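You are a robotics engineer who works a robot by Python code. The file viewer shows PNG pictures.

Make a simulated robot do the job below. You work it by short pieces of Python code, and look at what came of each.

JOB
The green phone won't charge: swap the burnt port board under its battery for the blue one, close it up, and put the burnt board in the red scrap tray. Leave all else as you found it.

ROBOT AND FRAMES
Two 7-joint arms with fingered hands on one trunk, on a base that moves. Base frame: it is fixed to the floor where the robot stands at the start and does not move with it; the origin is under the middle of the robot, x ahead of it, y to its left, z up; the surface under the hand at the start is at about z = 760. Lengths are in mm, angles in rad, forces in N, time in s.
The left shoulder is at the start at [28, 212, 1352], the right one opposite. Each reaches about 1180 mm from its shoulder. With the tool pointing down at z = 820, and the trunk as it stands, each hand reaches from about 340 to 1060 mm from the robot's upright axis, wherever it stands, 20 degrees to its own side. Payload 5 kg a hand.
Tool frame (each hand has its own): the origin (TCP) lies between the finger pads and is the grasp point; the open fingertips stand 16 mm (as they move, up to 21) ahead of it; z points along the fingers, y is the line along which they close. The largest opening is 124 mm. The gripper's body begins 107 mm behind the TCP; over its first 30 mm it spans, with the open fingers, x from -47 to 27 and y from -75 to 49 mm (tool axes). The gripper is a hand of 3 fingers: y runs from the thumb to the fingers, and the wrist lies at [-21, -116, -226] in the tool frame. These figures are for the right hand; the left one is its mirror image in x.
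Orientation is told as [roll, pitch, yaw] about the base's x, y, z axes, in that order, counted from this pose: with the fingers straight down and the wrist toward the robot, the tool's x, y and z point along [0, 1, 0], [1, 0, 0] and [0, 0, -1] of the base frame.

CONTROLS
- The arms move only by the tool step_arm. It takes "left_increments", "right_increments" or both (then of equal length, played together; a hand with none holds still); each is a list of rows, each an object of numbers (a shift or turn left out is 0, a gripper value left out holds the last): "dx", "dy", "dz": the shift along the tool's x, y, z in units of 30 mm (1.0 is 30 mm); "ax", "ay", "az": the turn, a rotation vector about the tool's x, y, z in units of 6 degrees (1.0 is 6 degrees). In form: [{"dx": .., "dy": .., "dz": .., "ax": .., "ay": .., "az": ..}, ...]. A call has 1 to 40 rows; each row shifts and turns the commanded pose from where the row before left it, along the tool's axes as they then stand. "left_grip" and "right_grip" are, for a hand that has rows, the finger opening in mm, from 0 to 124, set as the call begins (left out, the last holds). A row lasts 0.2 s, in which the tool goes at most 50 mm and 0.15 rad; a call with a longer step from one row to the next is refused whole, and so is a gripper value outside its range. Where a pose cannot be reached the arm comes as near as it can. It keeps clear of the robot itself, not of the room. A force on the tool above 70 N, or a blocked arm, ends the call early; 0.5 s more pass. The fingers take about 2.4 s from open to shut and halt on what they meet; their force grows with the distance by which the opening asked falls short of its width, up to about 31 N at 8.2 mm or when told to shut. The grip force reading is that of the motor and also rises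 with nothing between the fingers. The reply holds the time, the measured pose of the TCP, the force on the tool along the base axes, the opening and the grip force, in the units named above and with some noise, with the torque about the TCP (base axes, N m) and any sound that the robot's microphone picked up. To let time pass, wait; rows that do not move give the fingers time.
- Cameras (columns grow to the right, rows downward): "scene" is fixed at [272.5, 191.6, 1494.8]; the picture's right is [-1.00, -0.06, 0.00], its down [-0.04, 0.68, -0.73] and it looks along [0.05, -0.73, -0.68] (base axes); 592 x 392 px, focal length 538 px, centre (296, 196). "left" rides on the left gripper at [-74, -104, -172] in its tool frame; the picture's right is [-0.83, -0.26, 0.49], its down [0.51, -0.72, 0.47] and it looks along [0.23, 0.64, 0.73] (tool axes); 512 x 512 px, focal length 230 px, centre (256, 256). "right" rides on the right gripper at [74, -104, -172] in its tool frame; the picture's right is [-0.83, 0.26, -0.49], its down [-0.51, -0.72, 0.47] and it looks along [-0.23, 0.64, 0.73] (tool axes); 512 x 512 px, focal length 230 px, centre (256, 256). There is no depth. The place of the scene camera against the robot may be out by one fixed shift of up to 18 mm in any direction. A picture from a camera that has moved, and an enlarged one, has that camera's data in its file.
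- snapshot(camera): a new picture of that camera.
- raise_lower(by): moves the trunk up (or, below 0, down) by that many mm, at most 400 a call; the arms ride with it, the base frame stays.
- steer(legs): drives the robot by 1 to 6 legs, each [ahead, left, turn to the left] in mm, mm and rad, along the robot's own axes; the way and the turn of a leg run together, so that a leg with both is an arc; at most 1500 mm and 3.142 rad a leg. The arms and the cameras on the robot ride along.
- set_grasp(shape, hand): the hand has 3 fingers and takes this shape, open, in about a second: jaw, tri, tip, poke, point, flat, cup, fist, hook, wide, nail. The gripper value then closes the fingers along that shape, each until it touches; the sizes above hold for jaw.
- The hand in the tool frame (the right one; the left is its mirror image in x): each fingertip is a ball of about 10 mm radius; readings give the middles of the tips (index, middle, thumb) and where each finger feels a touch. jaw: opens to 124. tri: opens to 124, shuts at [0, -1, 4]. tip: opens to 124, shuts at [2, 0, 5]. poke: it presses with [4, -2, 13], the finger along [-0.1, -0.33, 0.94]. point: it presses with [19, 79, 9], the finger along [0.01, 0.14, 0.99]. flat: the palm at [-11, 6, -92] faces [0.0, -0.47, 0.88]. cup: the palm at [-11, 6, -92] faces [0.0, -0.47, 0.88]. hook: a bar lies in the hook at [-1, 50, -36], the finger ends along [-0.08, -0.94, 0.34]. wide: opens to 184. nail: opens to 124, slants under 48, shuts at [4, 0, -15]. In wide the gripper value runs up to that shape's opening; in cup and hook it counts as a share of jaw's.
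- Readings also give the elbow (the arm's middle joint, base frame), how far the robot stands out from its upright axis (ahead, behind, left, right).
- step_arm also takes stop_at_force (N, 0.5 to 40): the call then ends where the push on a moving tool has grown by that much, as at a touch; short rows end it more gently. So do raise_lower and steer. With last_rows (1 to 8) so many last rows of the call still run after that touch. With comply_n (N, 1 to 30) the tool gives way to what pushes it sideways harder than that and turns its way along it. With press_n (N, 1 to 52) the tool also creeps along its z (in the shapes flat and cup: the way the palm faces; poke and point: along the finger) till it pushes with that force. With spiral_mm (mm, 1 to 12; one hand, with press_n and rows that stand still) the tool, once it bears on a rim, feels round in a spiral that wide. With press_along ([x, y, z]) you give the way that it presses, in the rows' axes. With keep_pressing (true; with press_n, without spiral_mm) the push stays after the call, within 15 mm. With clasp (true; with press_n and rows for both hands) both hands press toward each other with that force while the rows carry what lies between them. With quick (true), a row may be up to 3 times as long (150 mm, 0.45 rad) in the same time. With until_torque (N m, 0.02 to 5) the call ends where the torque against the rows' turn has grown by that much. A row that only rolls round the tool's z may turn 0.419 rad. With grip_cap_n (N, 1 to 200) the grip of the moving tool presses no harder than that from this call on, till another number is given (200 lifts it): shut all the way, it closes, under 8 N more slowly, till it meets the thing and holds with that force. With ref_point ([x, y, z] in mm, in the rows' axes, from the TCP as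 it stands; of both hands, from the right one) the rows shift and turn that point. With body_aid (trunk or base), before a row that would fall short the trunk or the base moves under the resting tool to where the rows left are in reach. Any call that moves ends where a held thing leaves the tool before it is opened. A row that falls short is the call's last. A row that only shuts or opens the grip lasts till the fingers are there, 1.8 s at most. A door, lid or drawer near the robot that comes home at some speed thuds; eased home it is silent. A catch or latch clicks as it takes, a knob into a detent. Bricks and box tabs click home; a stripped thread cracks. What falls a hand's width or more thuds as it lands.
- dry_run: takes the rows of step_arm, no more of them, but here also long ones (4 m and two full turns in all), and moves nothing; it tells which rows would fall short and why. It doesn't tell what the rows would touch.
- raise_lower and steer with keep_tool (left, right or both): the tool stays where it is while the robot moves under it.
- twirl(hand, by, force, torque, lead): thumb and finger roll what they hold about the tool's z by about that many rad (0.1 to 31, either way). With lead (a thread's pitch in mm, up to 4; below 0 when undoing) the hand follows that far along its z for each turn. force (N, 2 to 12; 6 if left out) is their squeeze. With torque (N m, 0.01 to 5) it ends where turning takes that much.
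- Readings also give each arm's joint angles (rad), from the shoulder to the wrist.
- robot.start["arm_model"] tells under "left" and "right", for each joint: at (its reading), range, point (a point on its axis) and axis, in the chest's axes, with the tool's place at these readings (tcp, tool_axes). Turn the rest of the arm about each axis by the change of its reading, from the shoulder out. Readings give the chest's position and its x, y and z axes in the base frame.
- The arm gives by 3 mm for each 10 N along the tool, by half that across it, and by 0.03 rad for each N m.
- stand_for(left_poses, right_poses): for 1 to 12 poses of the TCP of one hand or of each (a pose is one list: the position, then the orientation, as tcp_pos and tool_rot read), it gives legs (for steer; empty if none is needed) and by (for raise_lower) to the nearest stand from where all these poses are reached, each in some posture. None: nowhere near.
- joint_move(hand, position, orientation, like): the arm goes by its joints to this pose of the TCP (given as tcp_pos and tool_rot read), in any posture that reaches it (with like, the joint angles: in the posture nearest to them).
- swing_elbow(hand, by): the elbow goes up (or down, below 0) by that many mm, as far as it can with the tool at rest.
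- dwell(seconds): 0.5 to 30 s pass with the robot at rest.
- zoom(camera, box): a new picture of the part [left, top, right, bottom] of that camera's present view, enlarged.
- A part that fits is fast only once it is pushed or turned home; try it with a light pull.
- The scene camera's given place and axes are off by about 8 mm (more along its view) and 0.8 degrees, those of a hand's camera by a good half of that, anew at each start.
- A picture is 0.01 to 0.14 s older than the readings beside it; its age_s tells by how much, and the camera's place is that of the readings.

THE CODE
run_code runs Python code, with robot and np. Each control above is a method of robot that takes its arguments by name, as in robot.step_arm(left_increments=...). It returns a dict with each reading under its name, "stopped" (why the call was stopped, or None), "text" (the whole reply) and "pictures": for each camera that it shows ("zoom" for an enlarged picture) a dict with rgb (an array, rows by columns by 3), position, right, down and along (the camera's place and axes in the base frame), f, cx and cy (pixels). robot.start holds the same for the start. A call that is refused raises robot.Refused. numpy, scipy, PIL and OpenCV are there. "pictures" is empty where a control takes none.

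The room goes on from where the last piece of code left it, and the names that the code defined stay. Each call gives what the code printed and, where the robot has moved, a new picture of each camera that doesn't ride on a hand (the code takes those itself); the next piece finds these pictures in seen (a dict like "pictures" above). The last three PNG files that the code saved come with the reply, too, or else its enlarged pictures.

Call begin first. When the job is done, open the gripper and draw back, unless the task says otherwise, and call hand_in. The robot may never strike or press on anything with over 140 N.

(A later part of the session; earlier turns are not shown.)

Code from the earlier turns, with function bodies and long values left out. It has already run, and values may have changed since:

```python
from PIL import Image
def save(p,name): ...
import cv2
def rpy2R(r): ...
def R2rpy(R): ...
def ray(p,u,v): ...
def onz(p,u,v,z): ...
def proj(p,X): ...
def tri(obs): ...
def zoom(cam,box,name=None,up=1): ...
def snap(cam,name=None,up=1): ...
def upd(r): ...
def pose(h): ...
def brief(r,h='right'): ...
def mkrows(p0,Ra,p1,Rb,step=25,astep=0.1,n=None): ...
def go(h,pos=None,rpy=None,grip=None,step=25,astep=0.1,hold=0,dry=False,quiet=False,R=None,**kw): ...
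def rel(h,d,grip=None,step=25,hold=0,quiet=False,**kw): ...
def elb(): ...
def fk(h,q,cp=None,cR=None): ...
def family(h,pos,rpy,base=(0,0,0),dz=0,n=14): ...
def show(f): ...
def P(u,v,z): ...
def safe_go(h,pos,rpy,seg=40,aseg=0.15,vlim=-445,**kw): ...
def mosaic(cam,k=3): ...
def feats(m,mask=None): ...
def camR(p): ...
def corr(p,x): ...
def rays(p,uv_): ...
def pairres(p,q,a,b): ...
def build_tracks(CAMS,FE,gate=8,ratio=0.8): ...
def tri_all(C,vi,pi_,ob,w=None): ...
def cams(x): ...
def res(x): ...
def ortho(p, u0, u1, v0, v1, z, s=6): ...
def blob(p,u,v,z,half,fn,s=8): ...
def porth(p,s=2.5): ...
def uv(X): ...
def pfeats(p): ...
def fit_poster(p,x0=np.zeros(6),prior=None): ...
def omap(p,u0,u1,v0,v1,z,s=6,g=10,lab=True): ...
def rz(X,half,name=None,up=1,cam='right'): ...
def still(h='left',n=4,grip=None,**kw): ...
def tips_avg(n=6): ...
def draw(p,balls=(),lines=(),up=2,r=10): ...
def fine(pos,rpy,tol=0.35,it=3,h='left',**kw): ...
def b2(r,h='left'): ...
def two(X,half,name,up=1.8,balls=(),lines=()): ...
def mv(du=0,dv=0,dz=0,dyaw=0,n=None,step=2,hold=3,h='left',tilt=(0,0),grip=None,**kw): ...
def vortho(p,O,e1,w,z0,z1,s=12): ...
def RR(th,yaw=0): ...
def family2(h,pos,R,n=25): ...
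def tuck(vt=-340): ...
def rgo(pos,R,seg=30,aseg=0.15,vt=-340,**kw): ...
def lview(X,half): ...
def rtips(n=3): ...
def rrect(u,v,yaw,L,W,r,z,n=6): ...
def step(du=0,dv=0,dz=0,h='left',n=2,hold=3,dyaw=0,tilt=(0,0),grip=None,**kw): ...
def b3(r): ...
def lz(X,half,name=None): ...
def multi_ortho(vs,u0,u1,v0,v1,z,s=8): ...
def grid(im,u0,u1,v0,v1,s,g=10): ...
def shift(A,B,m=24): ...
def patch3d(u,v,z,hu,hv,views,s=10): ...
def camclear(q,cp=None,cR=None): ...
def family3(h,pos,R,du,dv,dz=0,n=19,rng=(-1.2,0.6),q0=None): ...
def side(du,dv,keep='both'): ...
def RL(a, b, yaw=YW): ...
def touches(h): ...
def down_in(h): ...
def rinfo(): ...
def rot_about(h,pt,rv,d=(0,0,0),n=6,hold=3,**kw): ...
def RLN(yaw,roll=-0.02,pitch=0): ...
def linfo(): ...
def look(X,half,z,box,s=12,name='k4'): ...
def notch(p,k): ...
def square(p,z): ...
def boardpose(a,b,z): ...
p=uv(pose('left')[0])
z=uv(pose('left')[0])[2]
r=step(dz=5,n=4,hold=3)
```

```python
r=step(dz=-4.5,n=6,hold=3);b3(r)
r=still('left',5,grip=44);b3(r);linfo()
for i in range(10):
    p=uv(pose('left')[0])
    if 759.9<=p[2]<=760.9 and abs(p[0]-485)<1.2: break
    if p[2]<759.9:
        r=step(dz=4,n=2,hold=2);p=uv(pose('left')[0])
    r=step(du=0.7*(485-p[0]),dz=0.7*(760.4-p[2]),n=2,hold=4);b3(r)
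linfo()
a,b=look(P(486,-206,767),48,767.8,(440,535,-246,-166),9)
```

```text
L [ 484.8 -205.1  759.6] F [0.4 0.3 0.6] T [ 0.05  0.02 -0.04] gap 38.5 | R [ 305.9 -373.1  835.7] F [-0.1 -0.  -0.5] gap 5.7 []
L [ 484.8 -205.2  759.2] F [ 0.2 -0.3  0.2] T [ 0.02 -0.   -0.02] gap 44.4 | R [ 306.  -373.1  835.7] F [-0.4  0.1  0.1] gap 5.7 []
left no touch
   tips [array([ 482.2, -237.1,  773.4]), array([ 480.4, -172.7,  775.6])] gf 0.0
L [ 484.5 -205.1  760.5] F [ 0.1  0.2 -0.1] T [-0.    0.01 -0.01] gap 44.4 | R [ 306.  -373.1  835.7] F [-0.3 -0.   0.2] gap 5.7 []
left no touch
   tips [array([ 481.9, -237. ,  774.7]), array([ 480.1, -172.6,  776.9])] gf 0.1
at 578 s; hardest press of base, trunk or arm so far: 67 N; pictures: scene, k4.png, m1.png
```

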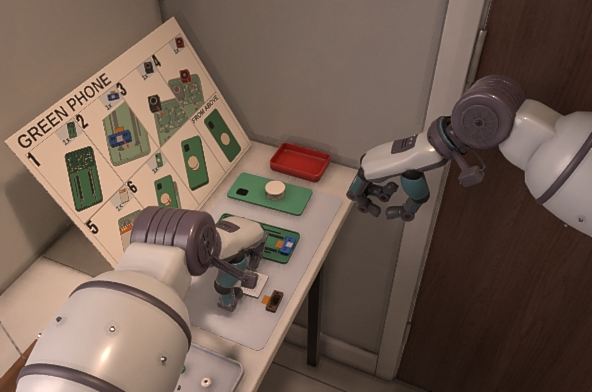

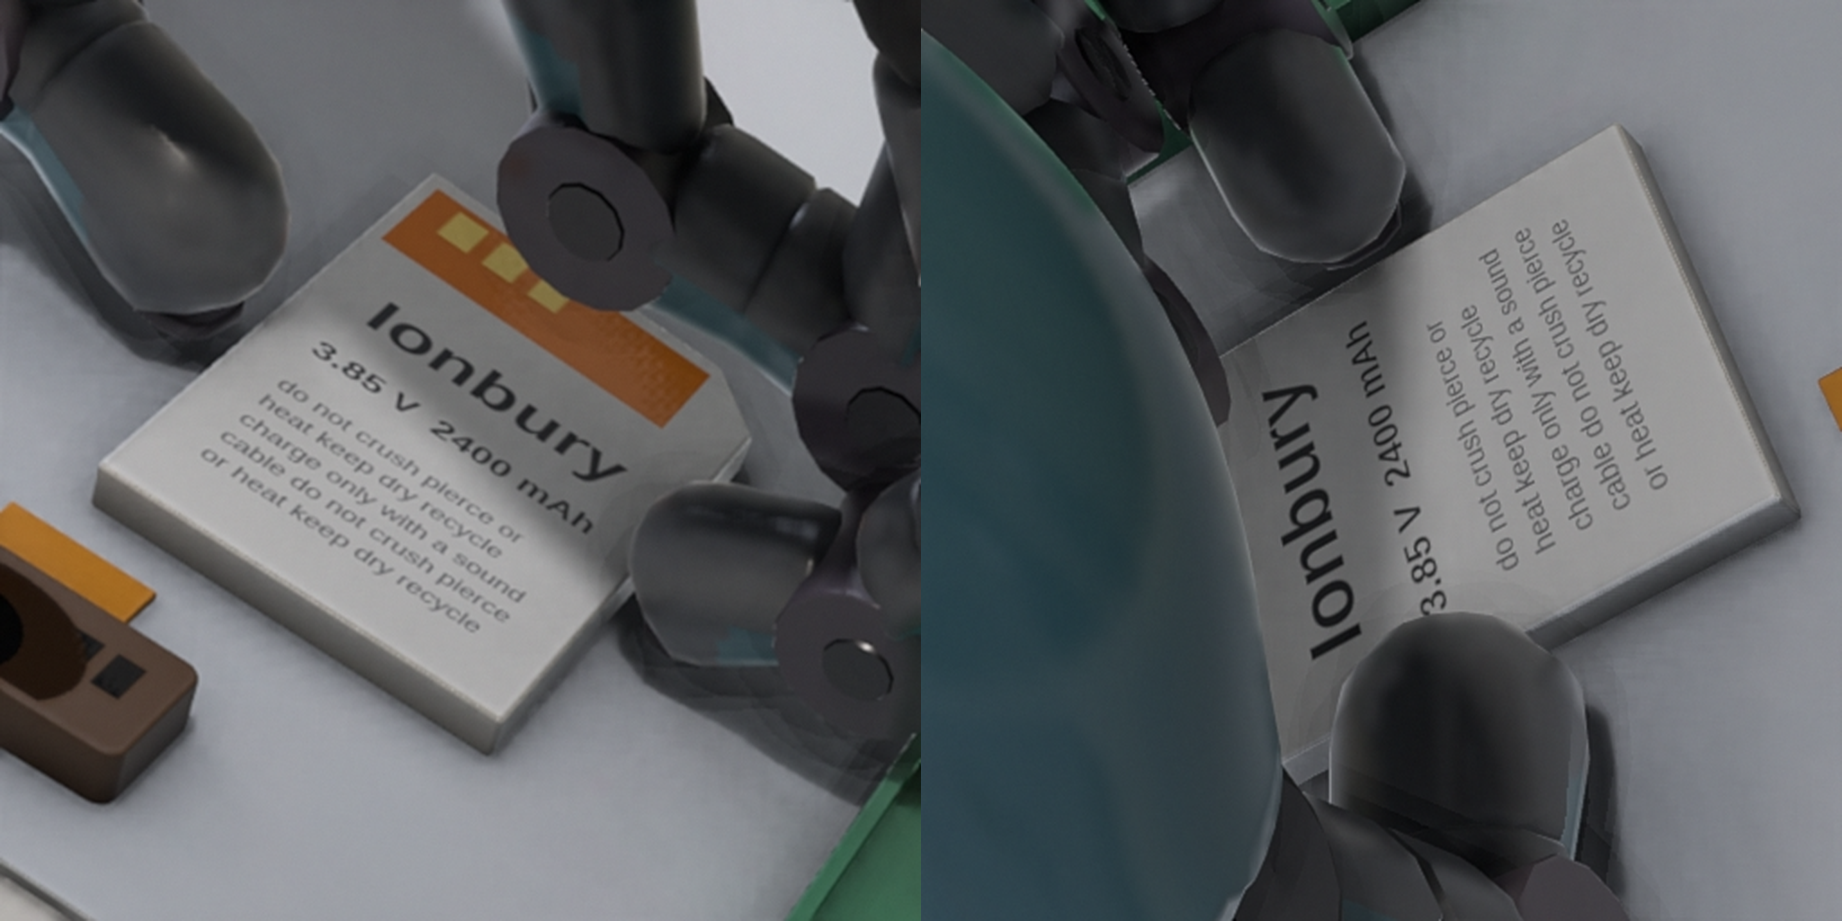

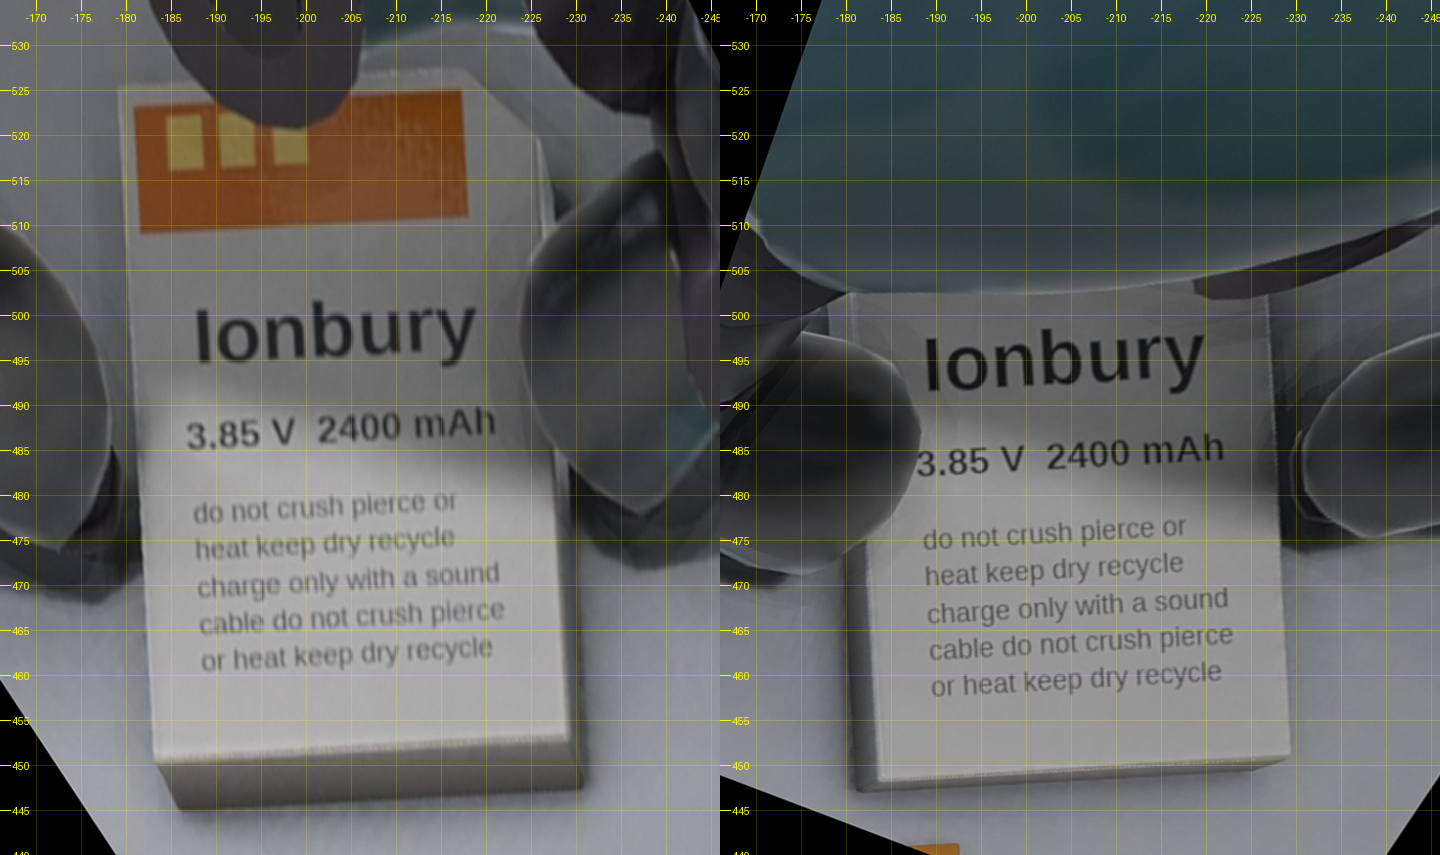

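```python
r=still('left',10,grip=0,grip_cap_n=6.0);b3(r);linfo()
r=step(dz=5,n=5,hold=3);b3(r);linfo()
a,b=look(P(486,-206,772),52,772.8,(440,535,-246,-166),9)
Image.open('m1.png').save('m0.png')
r=robot.dwell(seconds=3);upd(r);linfo()
a,b=look(P(486,-206,772),52,772.8,(440,535,-246,-166),9)
```

```text
L [ 484.5 -204.9  760.7] F [-0.   0.4  0.6] T [ 0.03 -0.01 -0.01] gap 38.7 | R [ 305.9 -373.   835.7] F [-0.1 -0.   0.1] gap 5.7 []
left touch [array([ 487.5, -228. ,  767.1]), None, array([ 485.3, -181.2,  765.5])]
   tips [array([ 482.3, -234.1,  775.5]), array([ 479.9, -173.1,  775.9])] gf 6.1
L [ 485.5 -204.8  765.9] F [ 0.1 -0.1 -0.6] T [0.01 0.04 0.  ] gap 38.4 | R [ 306.  -373.1  835.7] F [-0.3  0.   0.1] gap 5.7 []
left touch [array([ 488.5, -227.7,  772.4]), None, array([ 486.7, -182.5,  771.2])]
   tips [array([ 483.3, -233.9,  780.7]), array([ 480.9, -173. ,  781.1])] gf 6.2
left touch [array([ 489.3, -228. ,  772.1]), None, array([ 486.2, -182.4,  771. ])]
   tips [array([ 483.3, -234. ,  780.7]), array([ 480.9, -173.1,  781.1])] gf 5.8
at 586 s; hardest press of base, trunk or arm so far: 67 N; pictures: scene, m0.png, k4.png, m1.png
```

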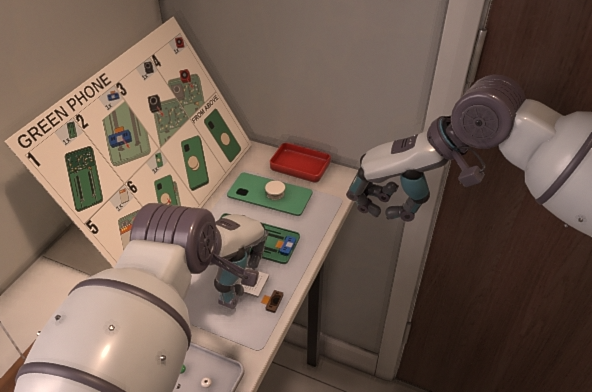

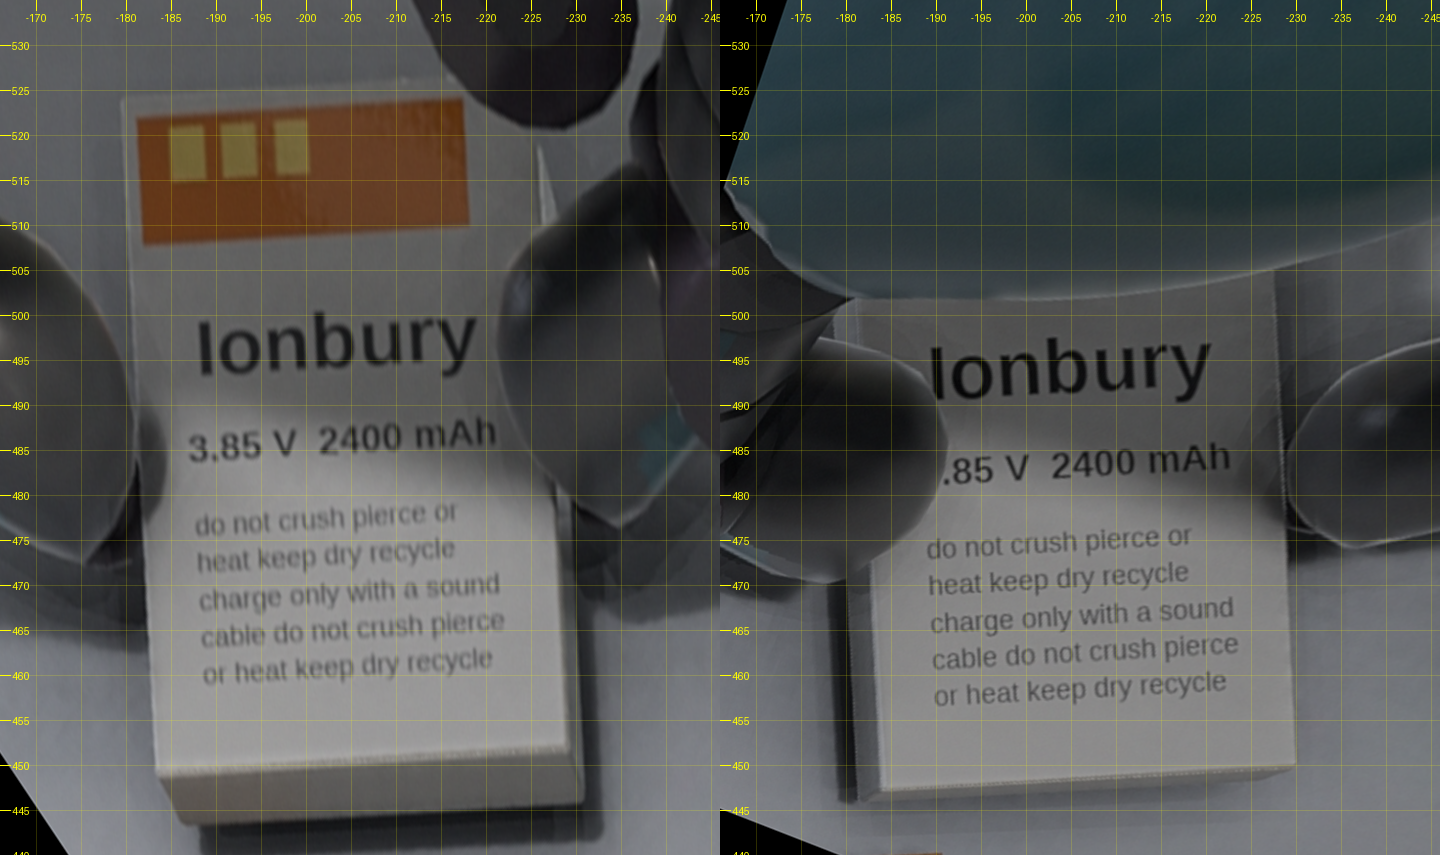

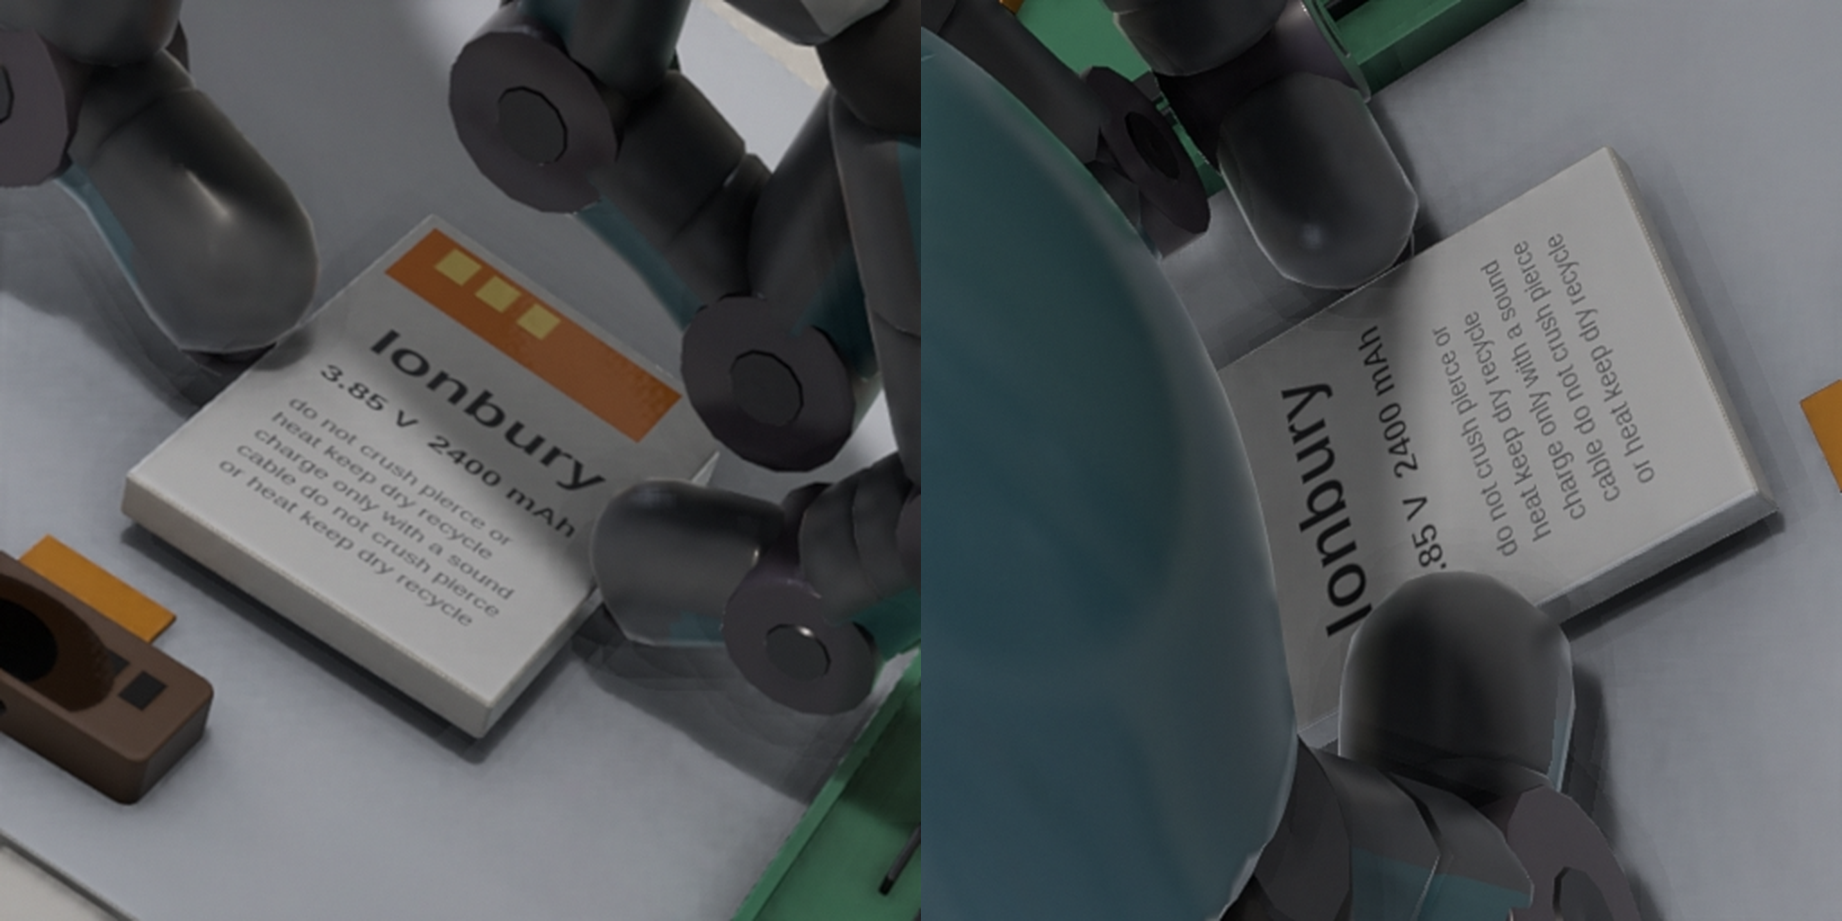

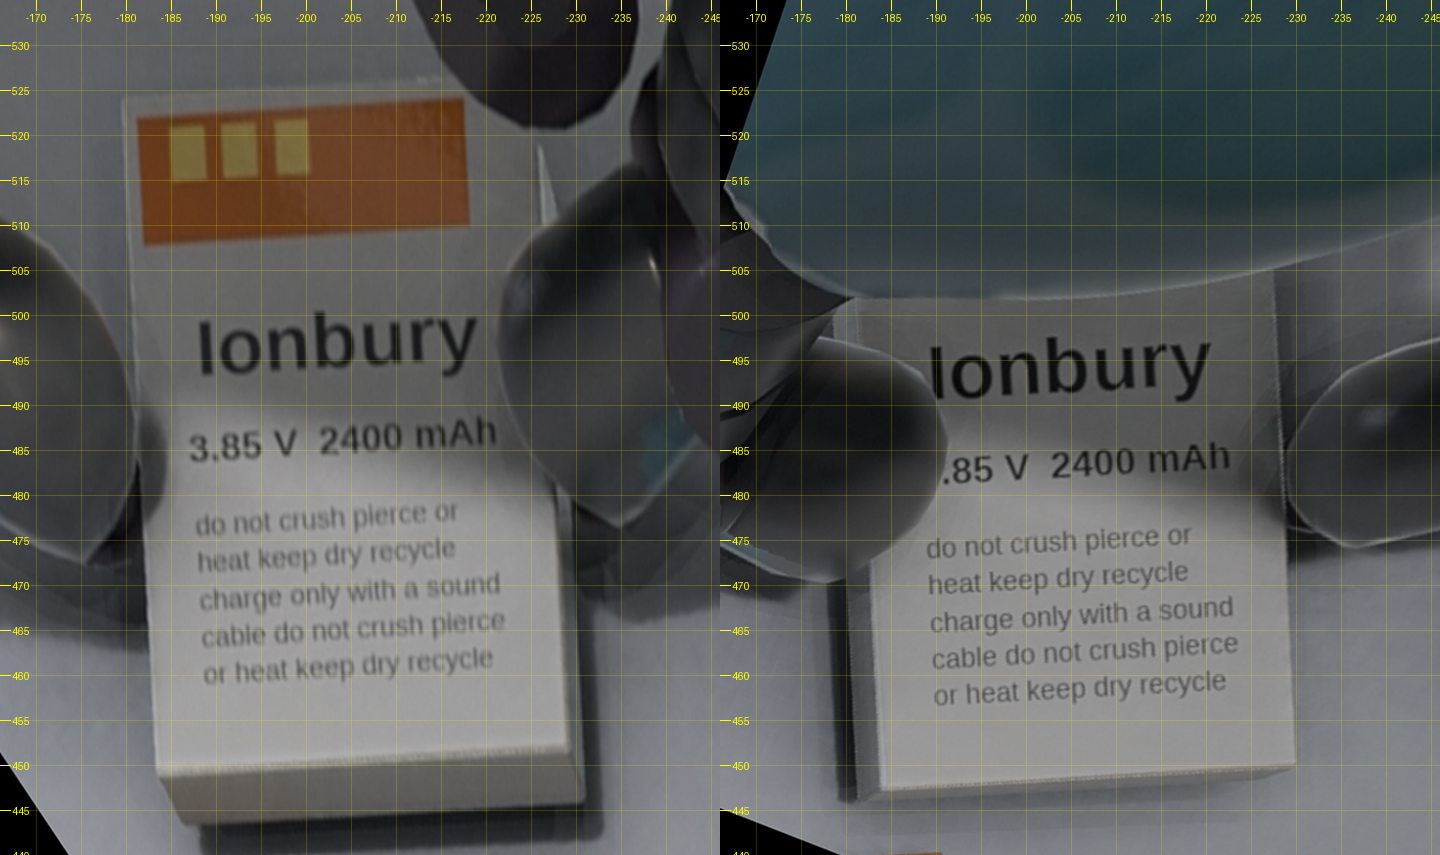

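```python
BATREF={'R':a,'L':b}
r=step(dz=11,n=4,hold=1);b3(r)
r=step(du=13,dv=-94.5,dyaw=-0.007,n=12,hold=3);b3(r)
r=step(dz=-4,n=3,hold=3);b3(r);linfo()
a,b=look(P(495,-300,772),62,767.6,(430,560,-345,-255),8)
```

```text
L [ 486.1 -205.4  776.8] F [-0.1 -0.   0.3] T [-0.02 -0.02  0.02] gap 38.4 | R [ 306.  -373.1  835.7] F [-0.1 -0.3  0.4] gap 5.7 []
L [ 498.3 -299.4  775.6] F [ 0.   0.1 -0.7] T [-0.03 -0.02 -0.02] gap 38.4 | R [ 306.  -372.9  835.8] F [-0.1 -0.1  0.1] gap 5.7 []
L [ 499.  -300.4  772.8] F [ 0.2 -0.1 -0.4] T [0.01 0.01 0.  ] gap 38.4 | R [ 305.9 -373.   835.7] F [-0.2  0.  -0. ] gap 5.7 []
left touch [array([ 501.6, -323.7,  779.3]), None, array([ 499.7, -277.1,  778.3])]
   tips [array([ 496.7, -329.6,  787.6]), array([ 494.3, -268.6,  788. ])] gf 5.3
at 591 s; hardest press of base, trunk or arm so far: 67 N; pictures: scene, k4.png, m1.png
```

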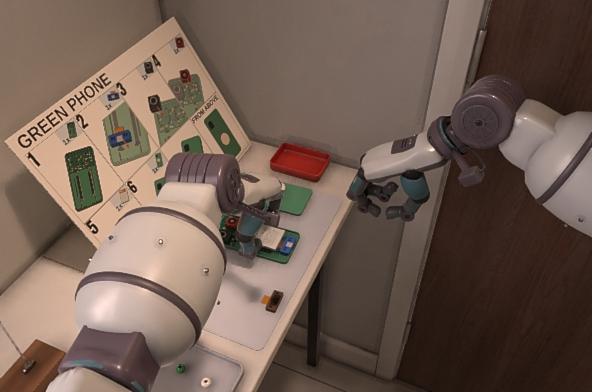

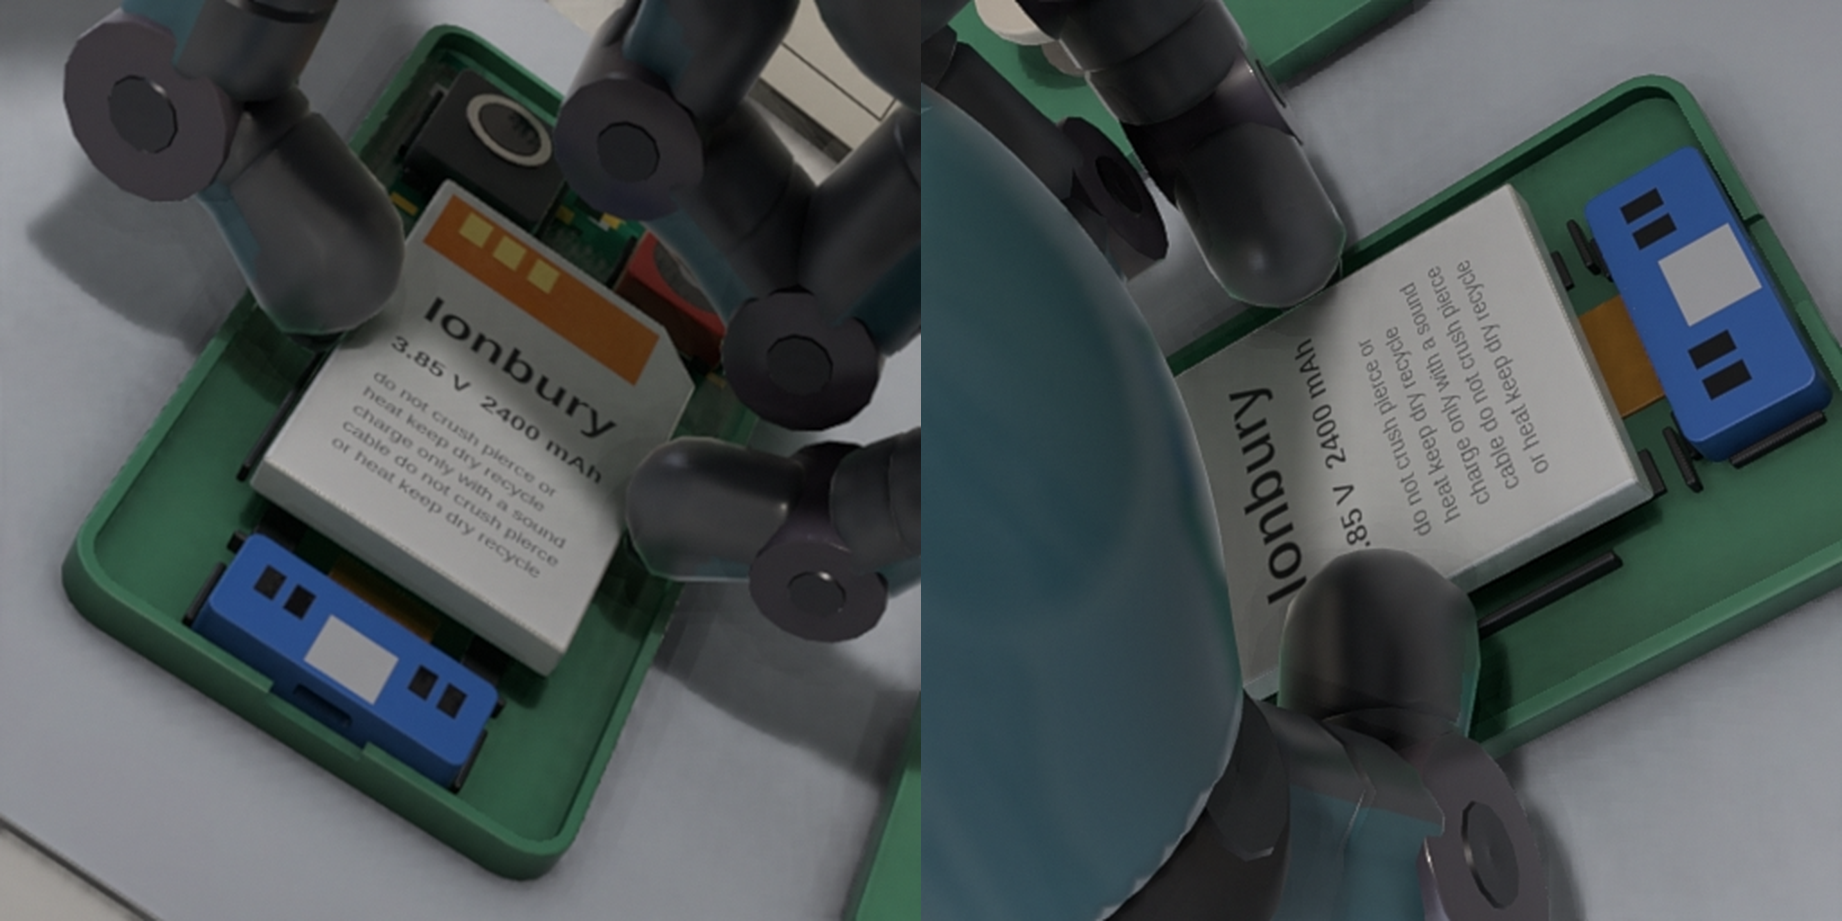

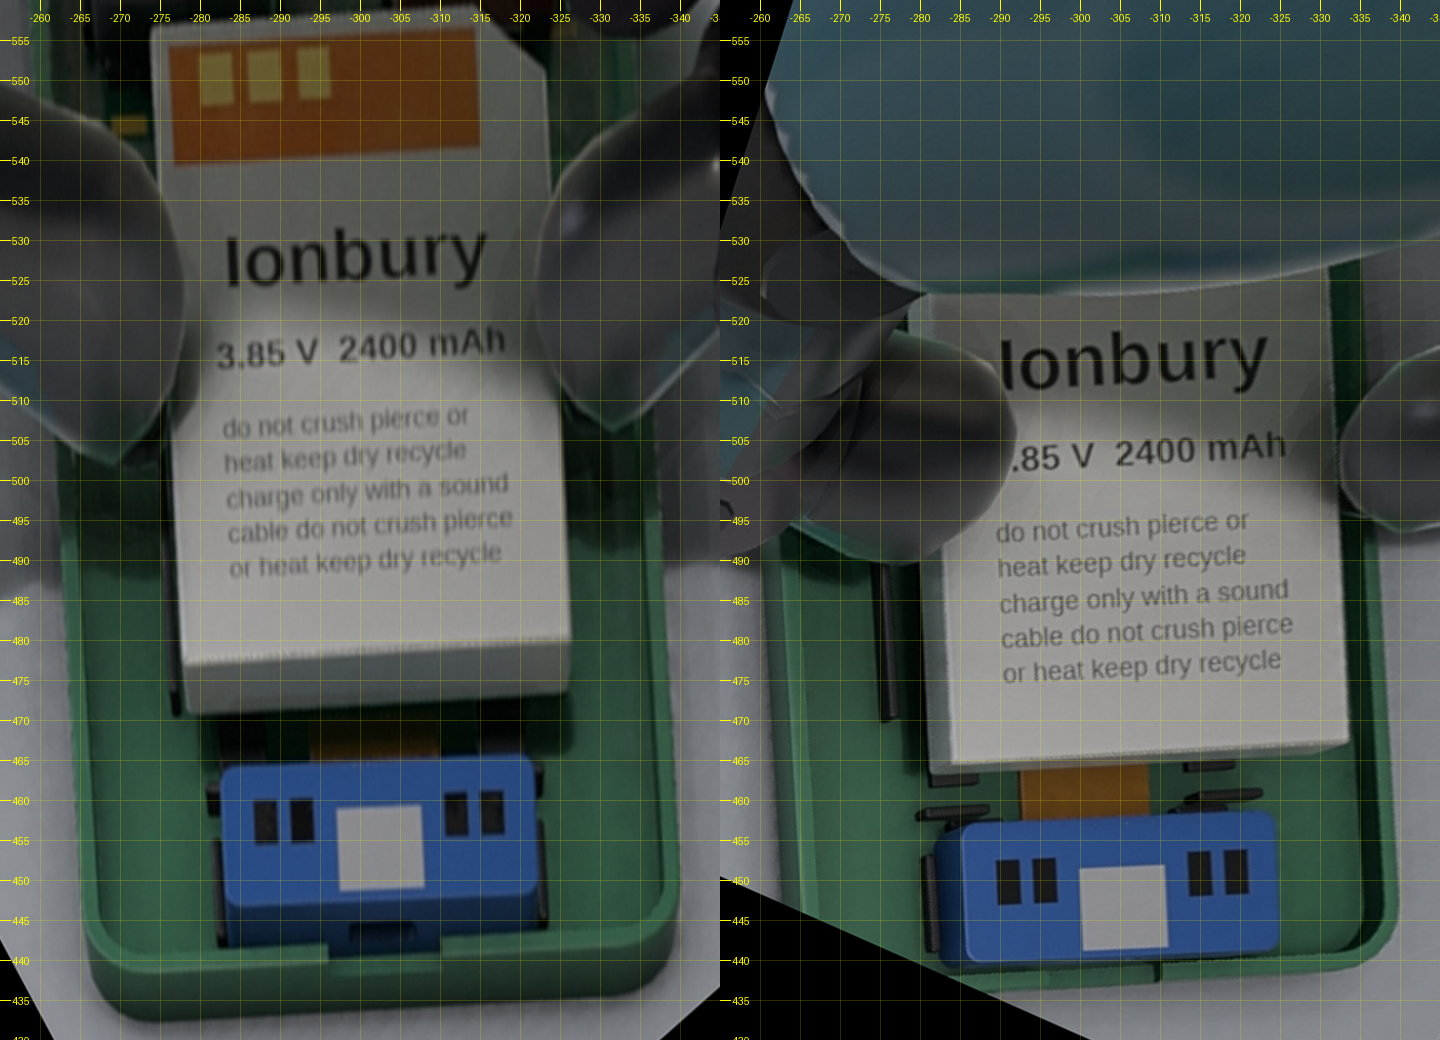

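```python
def lab(p,k,z):
    s=8;t=ortho(BATREF[k],454,478,-224,-188,772.8,s)[...,1].astype('float32')
    big=ortho(p,458,500,-328,-272,z,s)[...,1].astype('float32')
    f=lambda g:g-cv2.GaussianBlur(g,(0,0),8)
    M=cv2.matchTemplate(f(big),f(t),cv2.TM_CCOEFF_NORMED);y,x=np.unravel_index(M.argmax(),M.shape)
    def sub(m,i): return 0.5*(m[i-1]-m[i+1])/(m[i-1]-2*m[i]+m[i+1])
    yy=y+sub(M[:,x],y);xx=x+sub(M[y],x)
    d=np.array([500-yy/s-478,-272-xx/s+188])
    return {'R':np.array([450.6,-206.3]),'L':np.array([448.6,-206.9])}[k]+d,M.max()
def batpose(a,b):
    z=uv(pose('left')[0])[2]+6.9;out={}
    for k,p in(('R',a),('L',b)):
        c,sc=lab(p,k,z);q,sl,ln,ar=square(p,773.8);o=uv(p['position']);g=(c+[15,0]-o[:2])/(o[2]-z)
        out[k]=(c-q,g);print(' ',k,'edge',np.round(c,2),round(sc,2),'sq',np.round(q,2),'slope',round(sl,3),'rel',np.round(c-q,2))
    A=np.array([[1,0,-out['R'][1][0]],[0,1,-out['R'][1][1]],[1,0,-out['L'][1][0]],[0,1,-out['L'][1][1]]]);y=np.r_[out['R'][0],out['L'][0]]
    x=np.linalg.lstsq(A,y,rcond=None)[0]
    print('edge vs square du %.2f (14.7) dv %.2f (1.0) top z %.2f res'%(x[0],x[1],z-x[2]),np.round(A@x-y,2));return x
batpose(a,b)
r=step(du=-2.4,dv=0.6,dz=-3,n=3,hold=4);b3(r)
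a,b=look(P(490,-300,772),56,769.2,(430,550,-345,-255),8);batpose(a,b)
```

```text
R edge [ 464.75 -302.52] 0.94 sq [ 447.31 -302.62] slope 0.039 rel [17.44  0.1 ]
  L edge [ 462.92 -301.08] 0.89 sq [ 445.68 -301.65] slope 0.045 rel [17.24  0.58]
edge vs square du 17.42 (14.7) dv 0.31 (1.0) top z 779.60 res [-0.15  0.21  0.15 -0.21]
L [ 496.8 -298.8  769.7] F [ 0.1 -0.2 -0.4] T [ 0.   -0.03  0.02] gap 38.4 | R [ 306.  -373.1  835.6] F [ 0.1  0.  -0.1] gap 5.7 []
  R edge [ 463.52 -301.59] 0.91 sq [ 447.35 -302.61] slope 0.039 rel [16.17  1.02]
  L edge [ 460.97 -300.76] 0.97 sq [ 445.45 -301.91] slope 0.044 rel [15.52  1.15]
edge vs square du 15.53 (14.7) dv 1.21 (1.0) top z 777.00 res [-0.15  0.2   0.15 -0.2 ]
at 593 s; hardest press of base, trunk or arm so far: 67 N; pictures: scene, k4.png, m1.png
```

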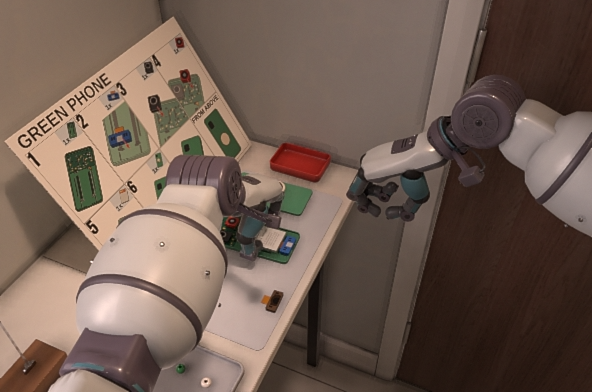

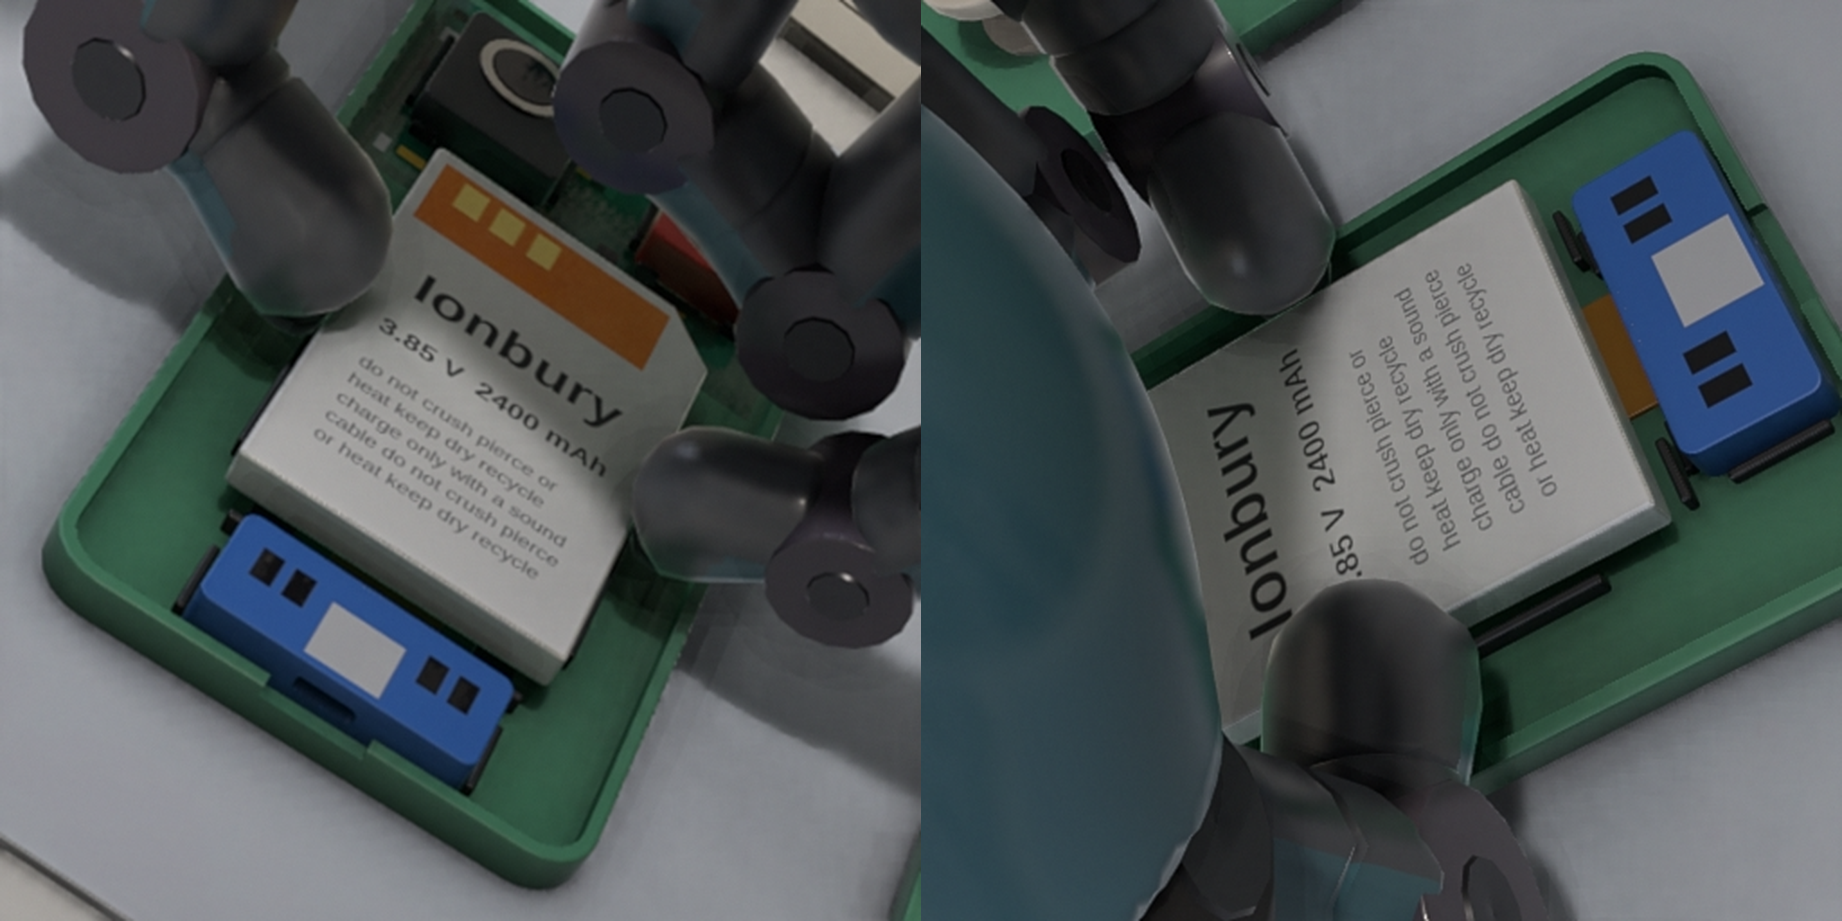

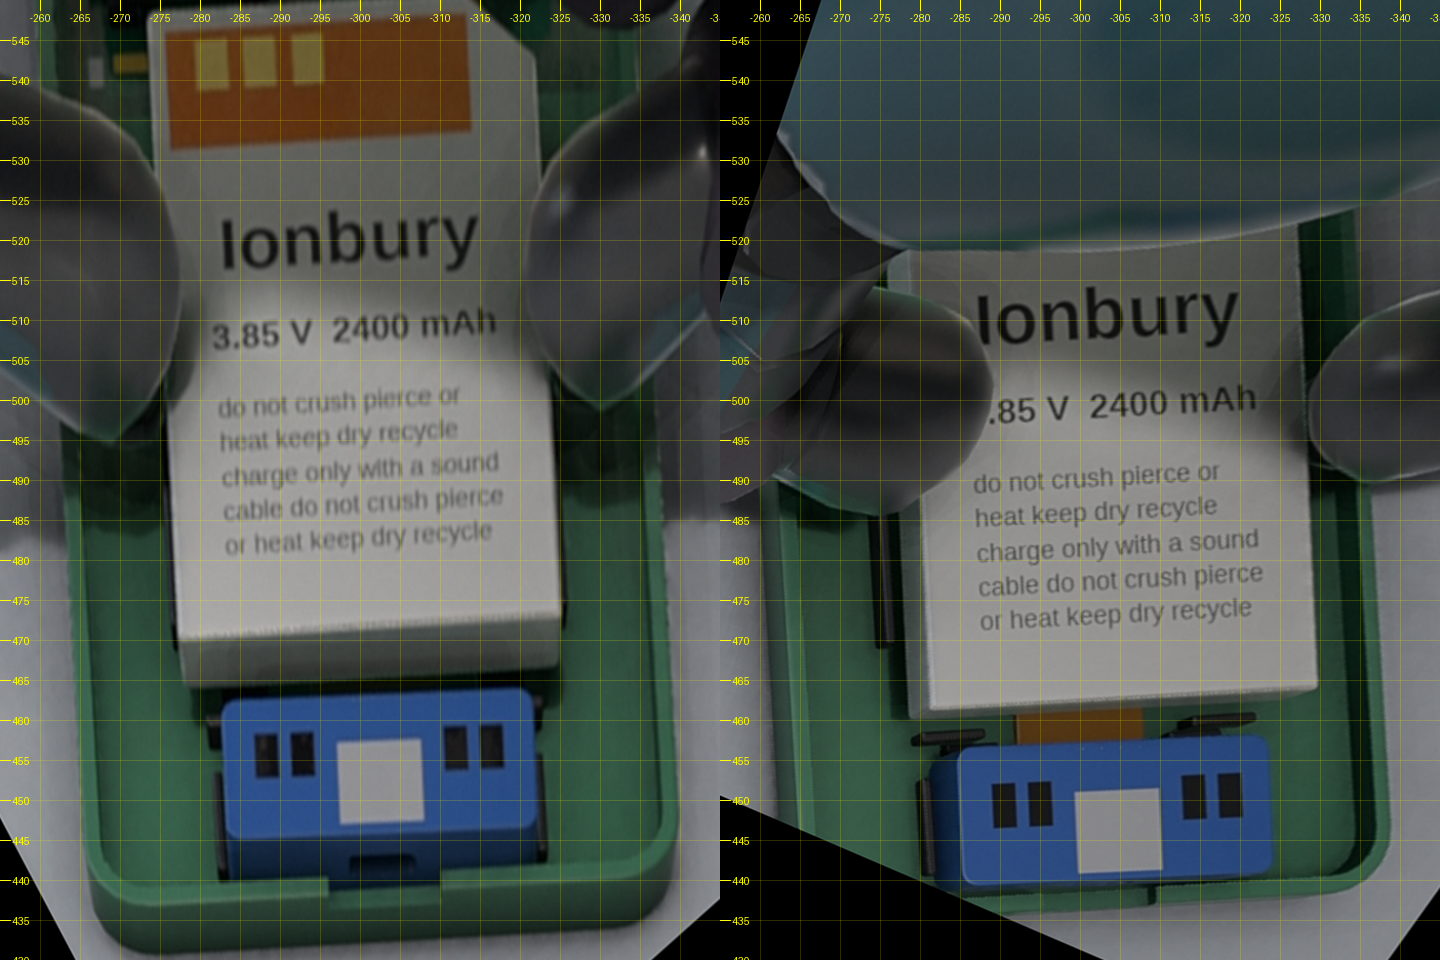

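```python
r=step(du=-0.8,dv=-0.1,dz=-1.4,n=2,hold=4);b3(r)
a,b=look(P(490,-300,772),56,769.2,(430,550,-345,-255),8);x=batpose(a,b)
```

```text
L [ 495.3 -298.8  766.3] F [ 0.3  0.1 -0.4] T [0.02 0.02 0.03] gap 38.4 | R [ 305.9 -373.   835.6] F [ 0. -0. -0.] gap 5.7 []
  R edge [ 463.72 -301.88] 0.87 sq [ 447.31 -302.63] slope 0.044 rel [16.41  0.75]
  L edge [ 461.53 -299.74] 0.93 sq [ 446.61 -300.  ] slope 0.046 rel [14.92  0.26]
edge vs square du 14.59 (14.7) dv 0.94 (1.0) top z 774.59 res [-0.15  0.2   0.15 -0.2 ]
at 594 s; hardest press of base, trunk or arm so far: 67 N; pictures: scene, k4.png, m1.png
```

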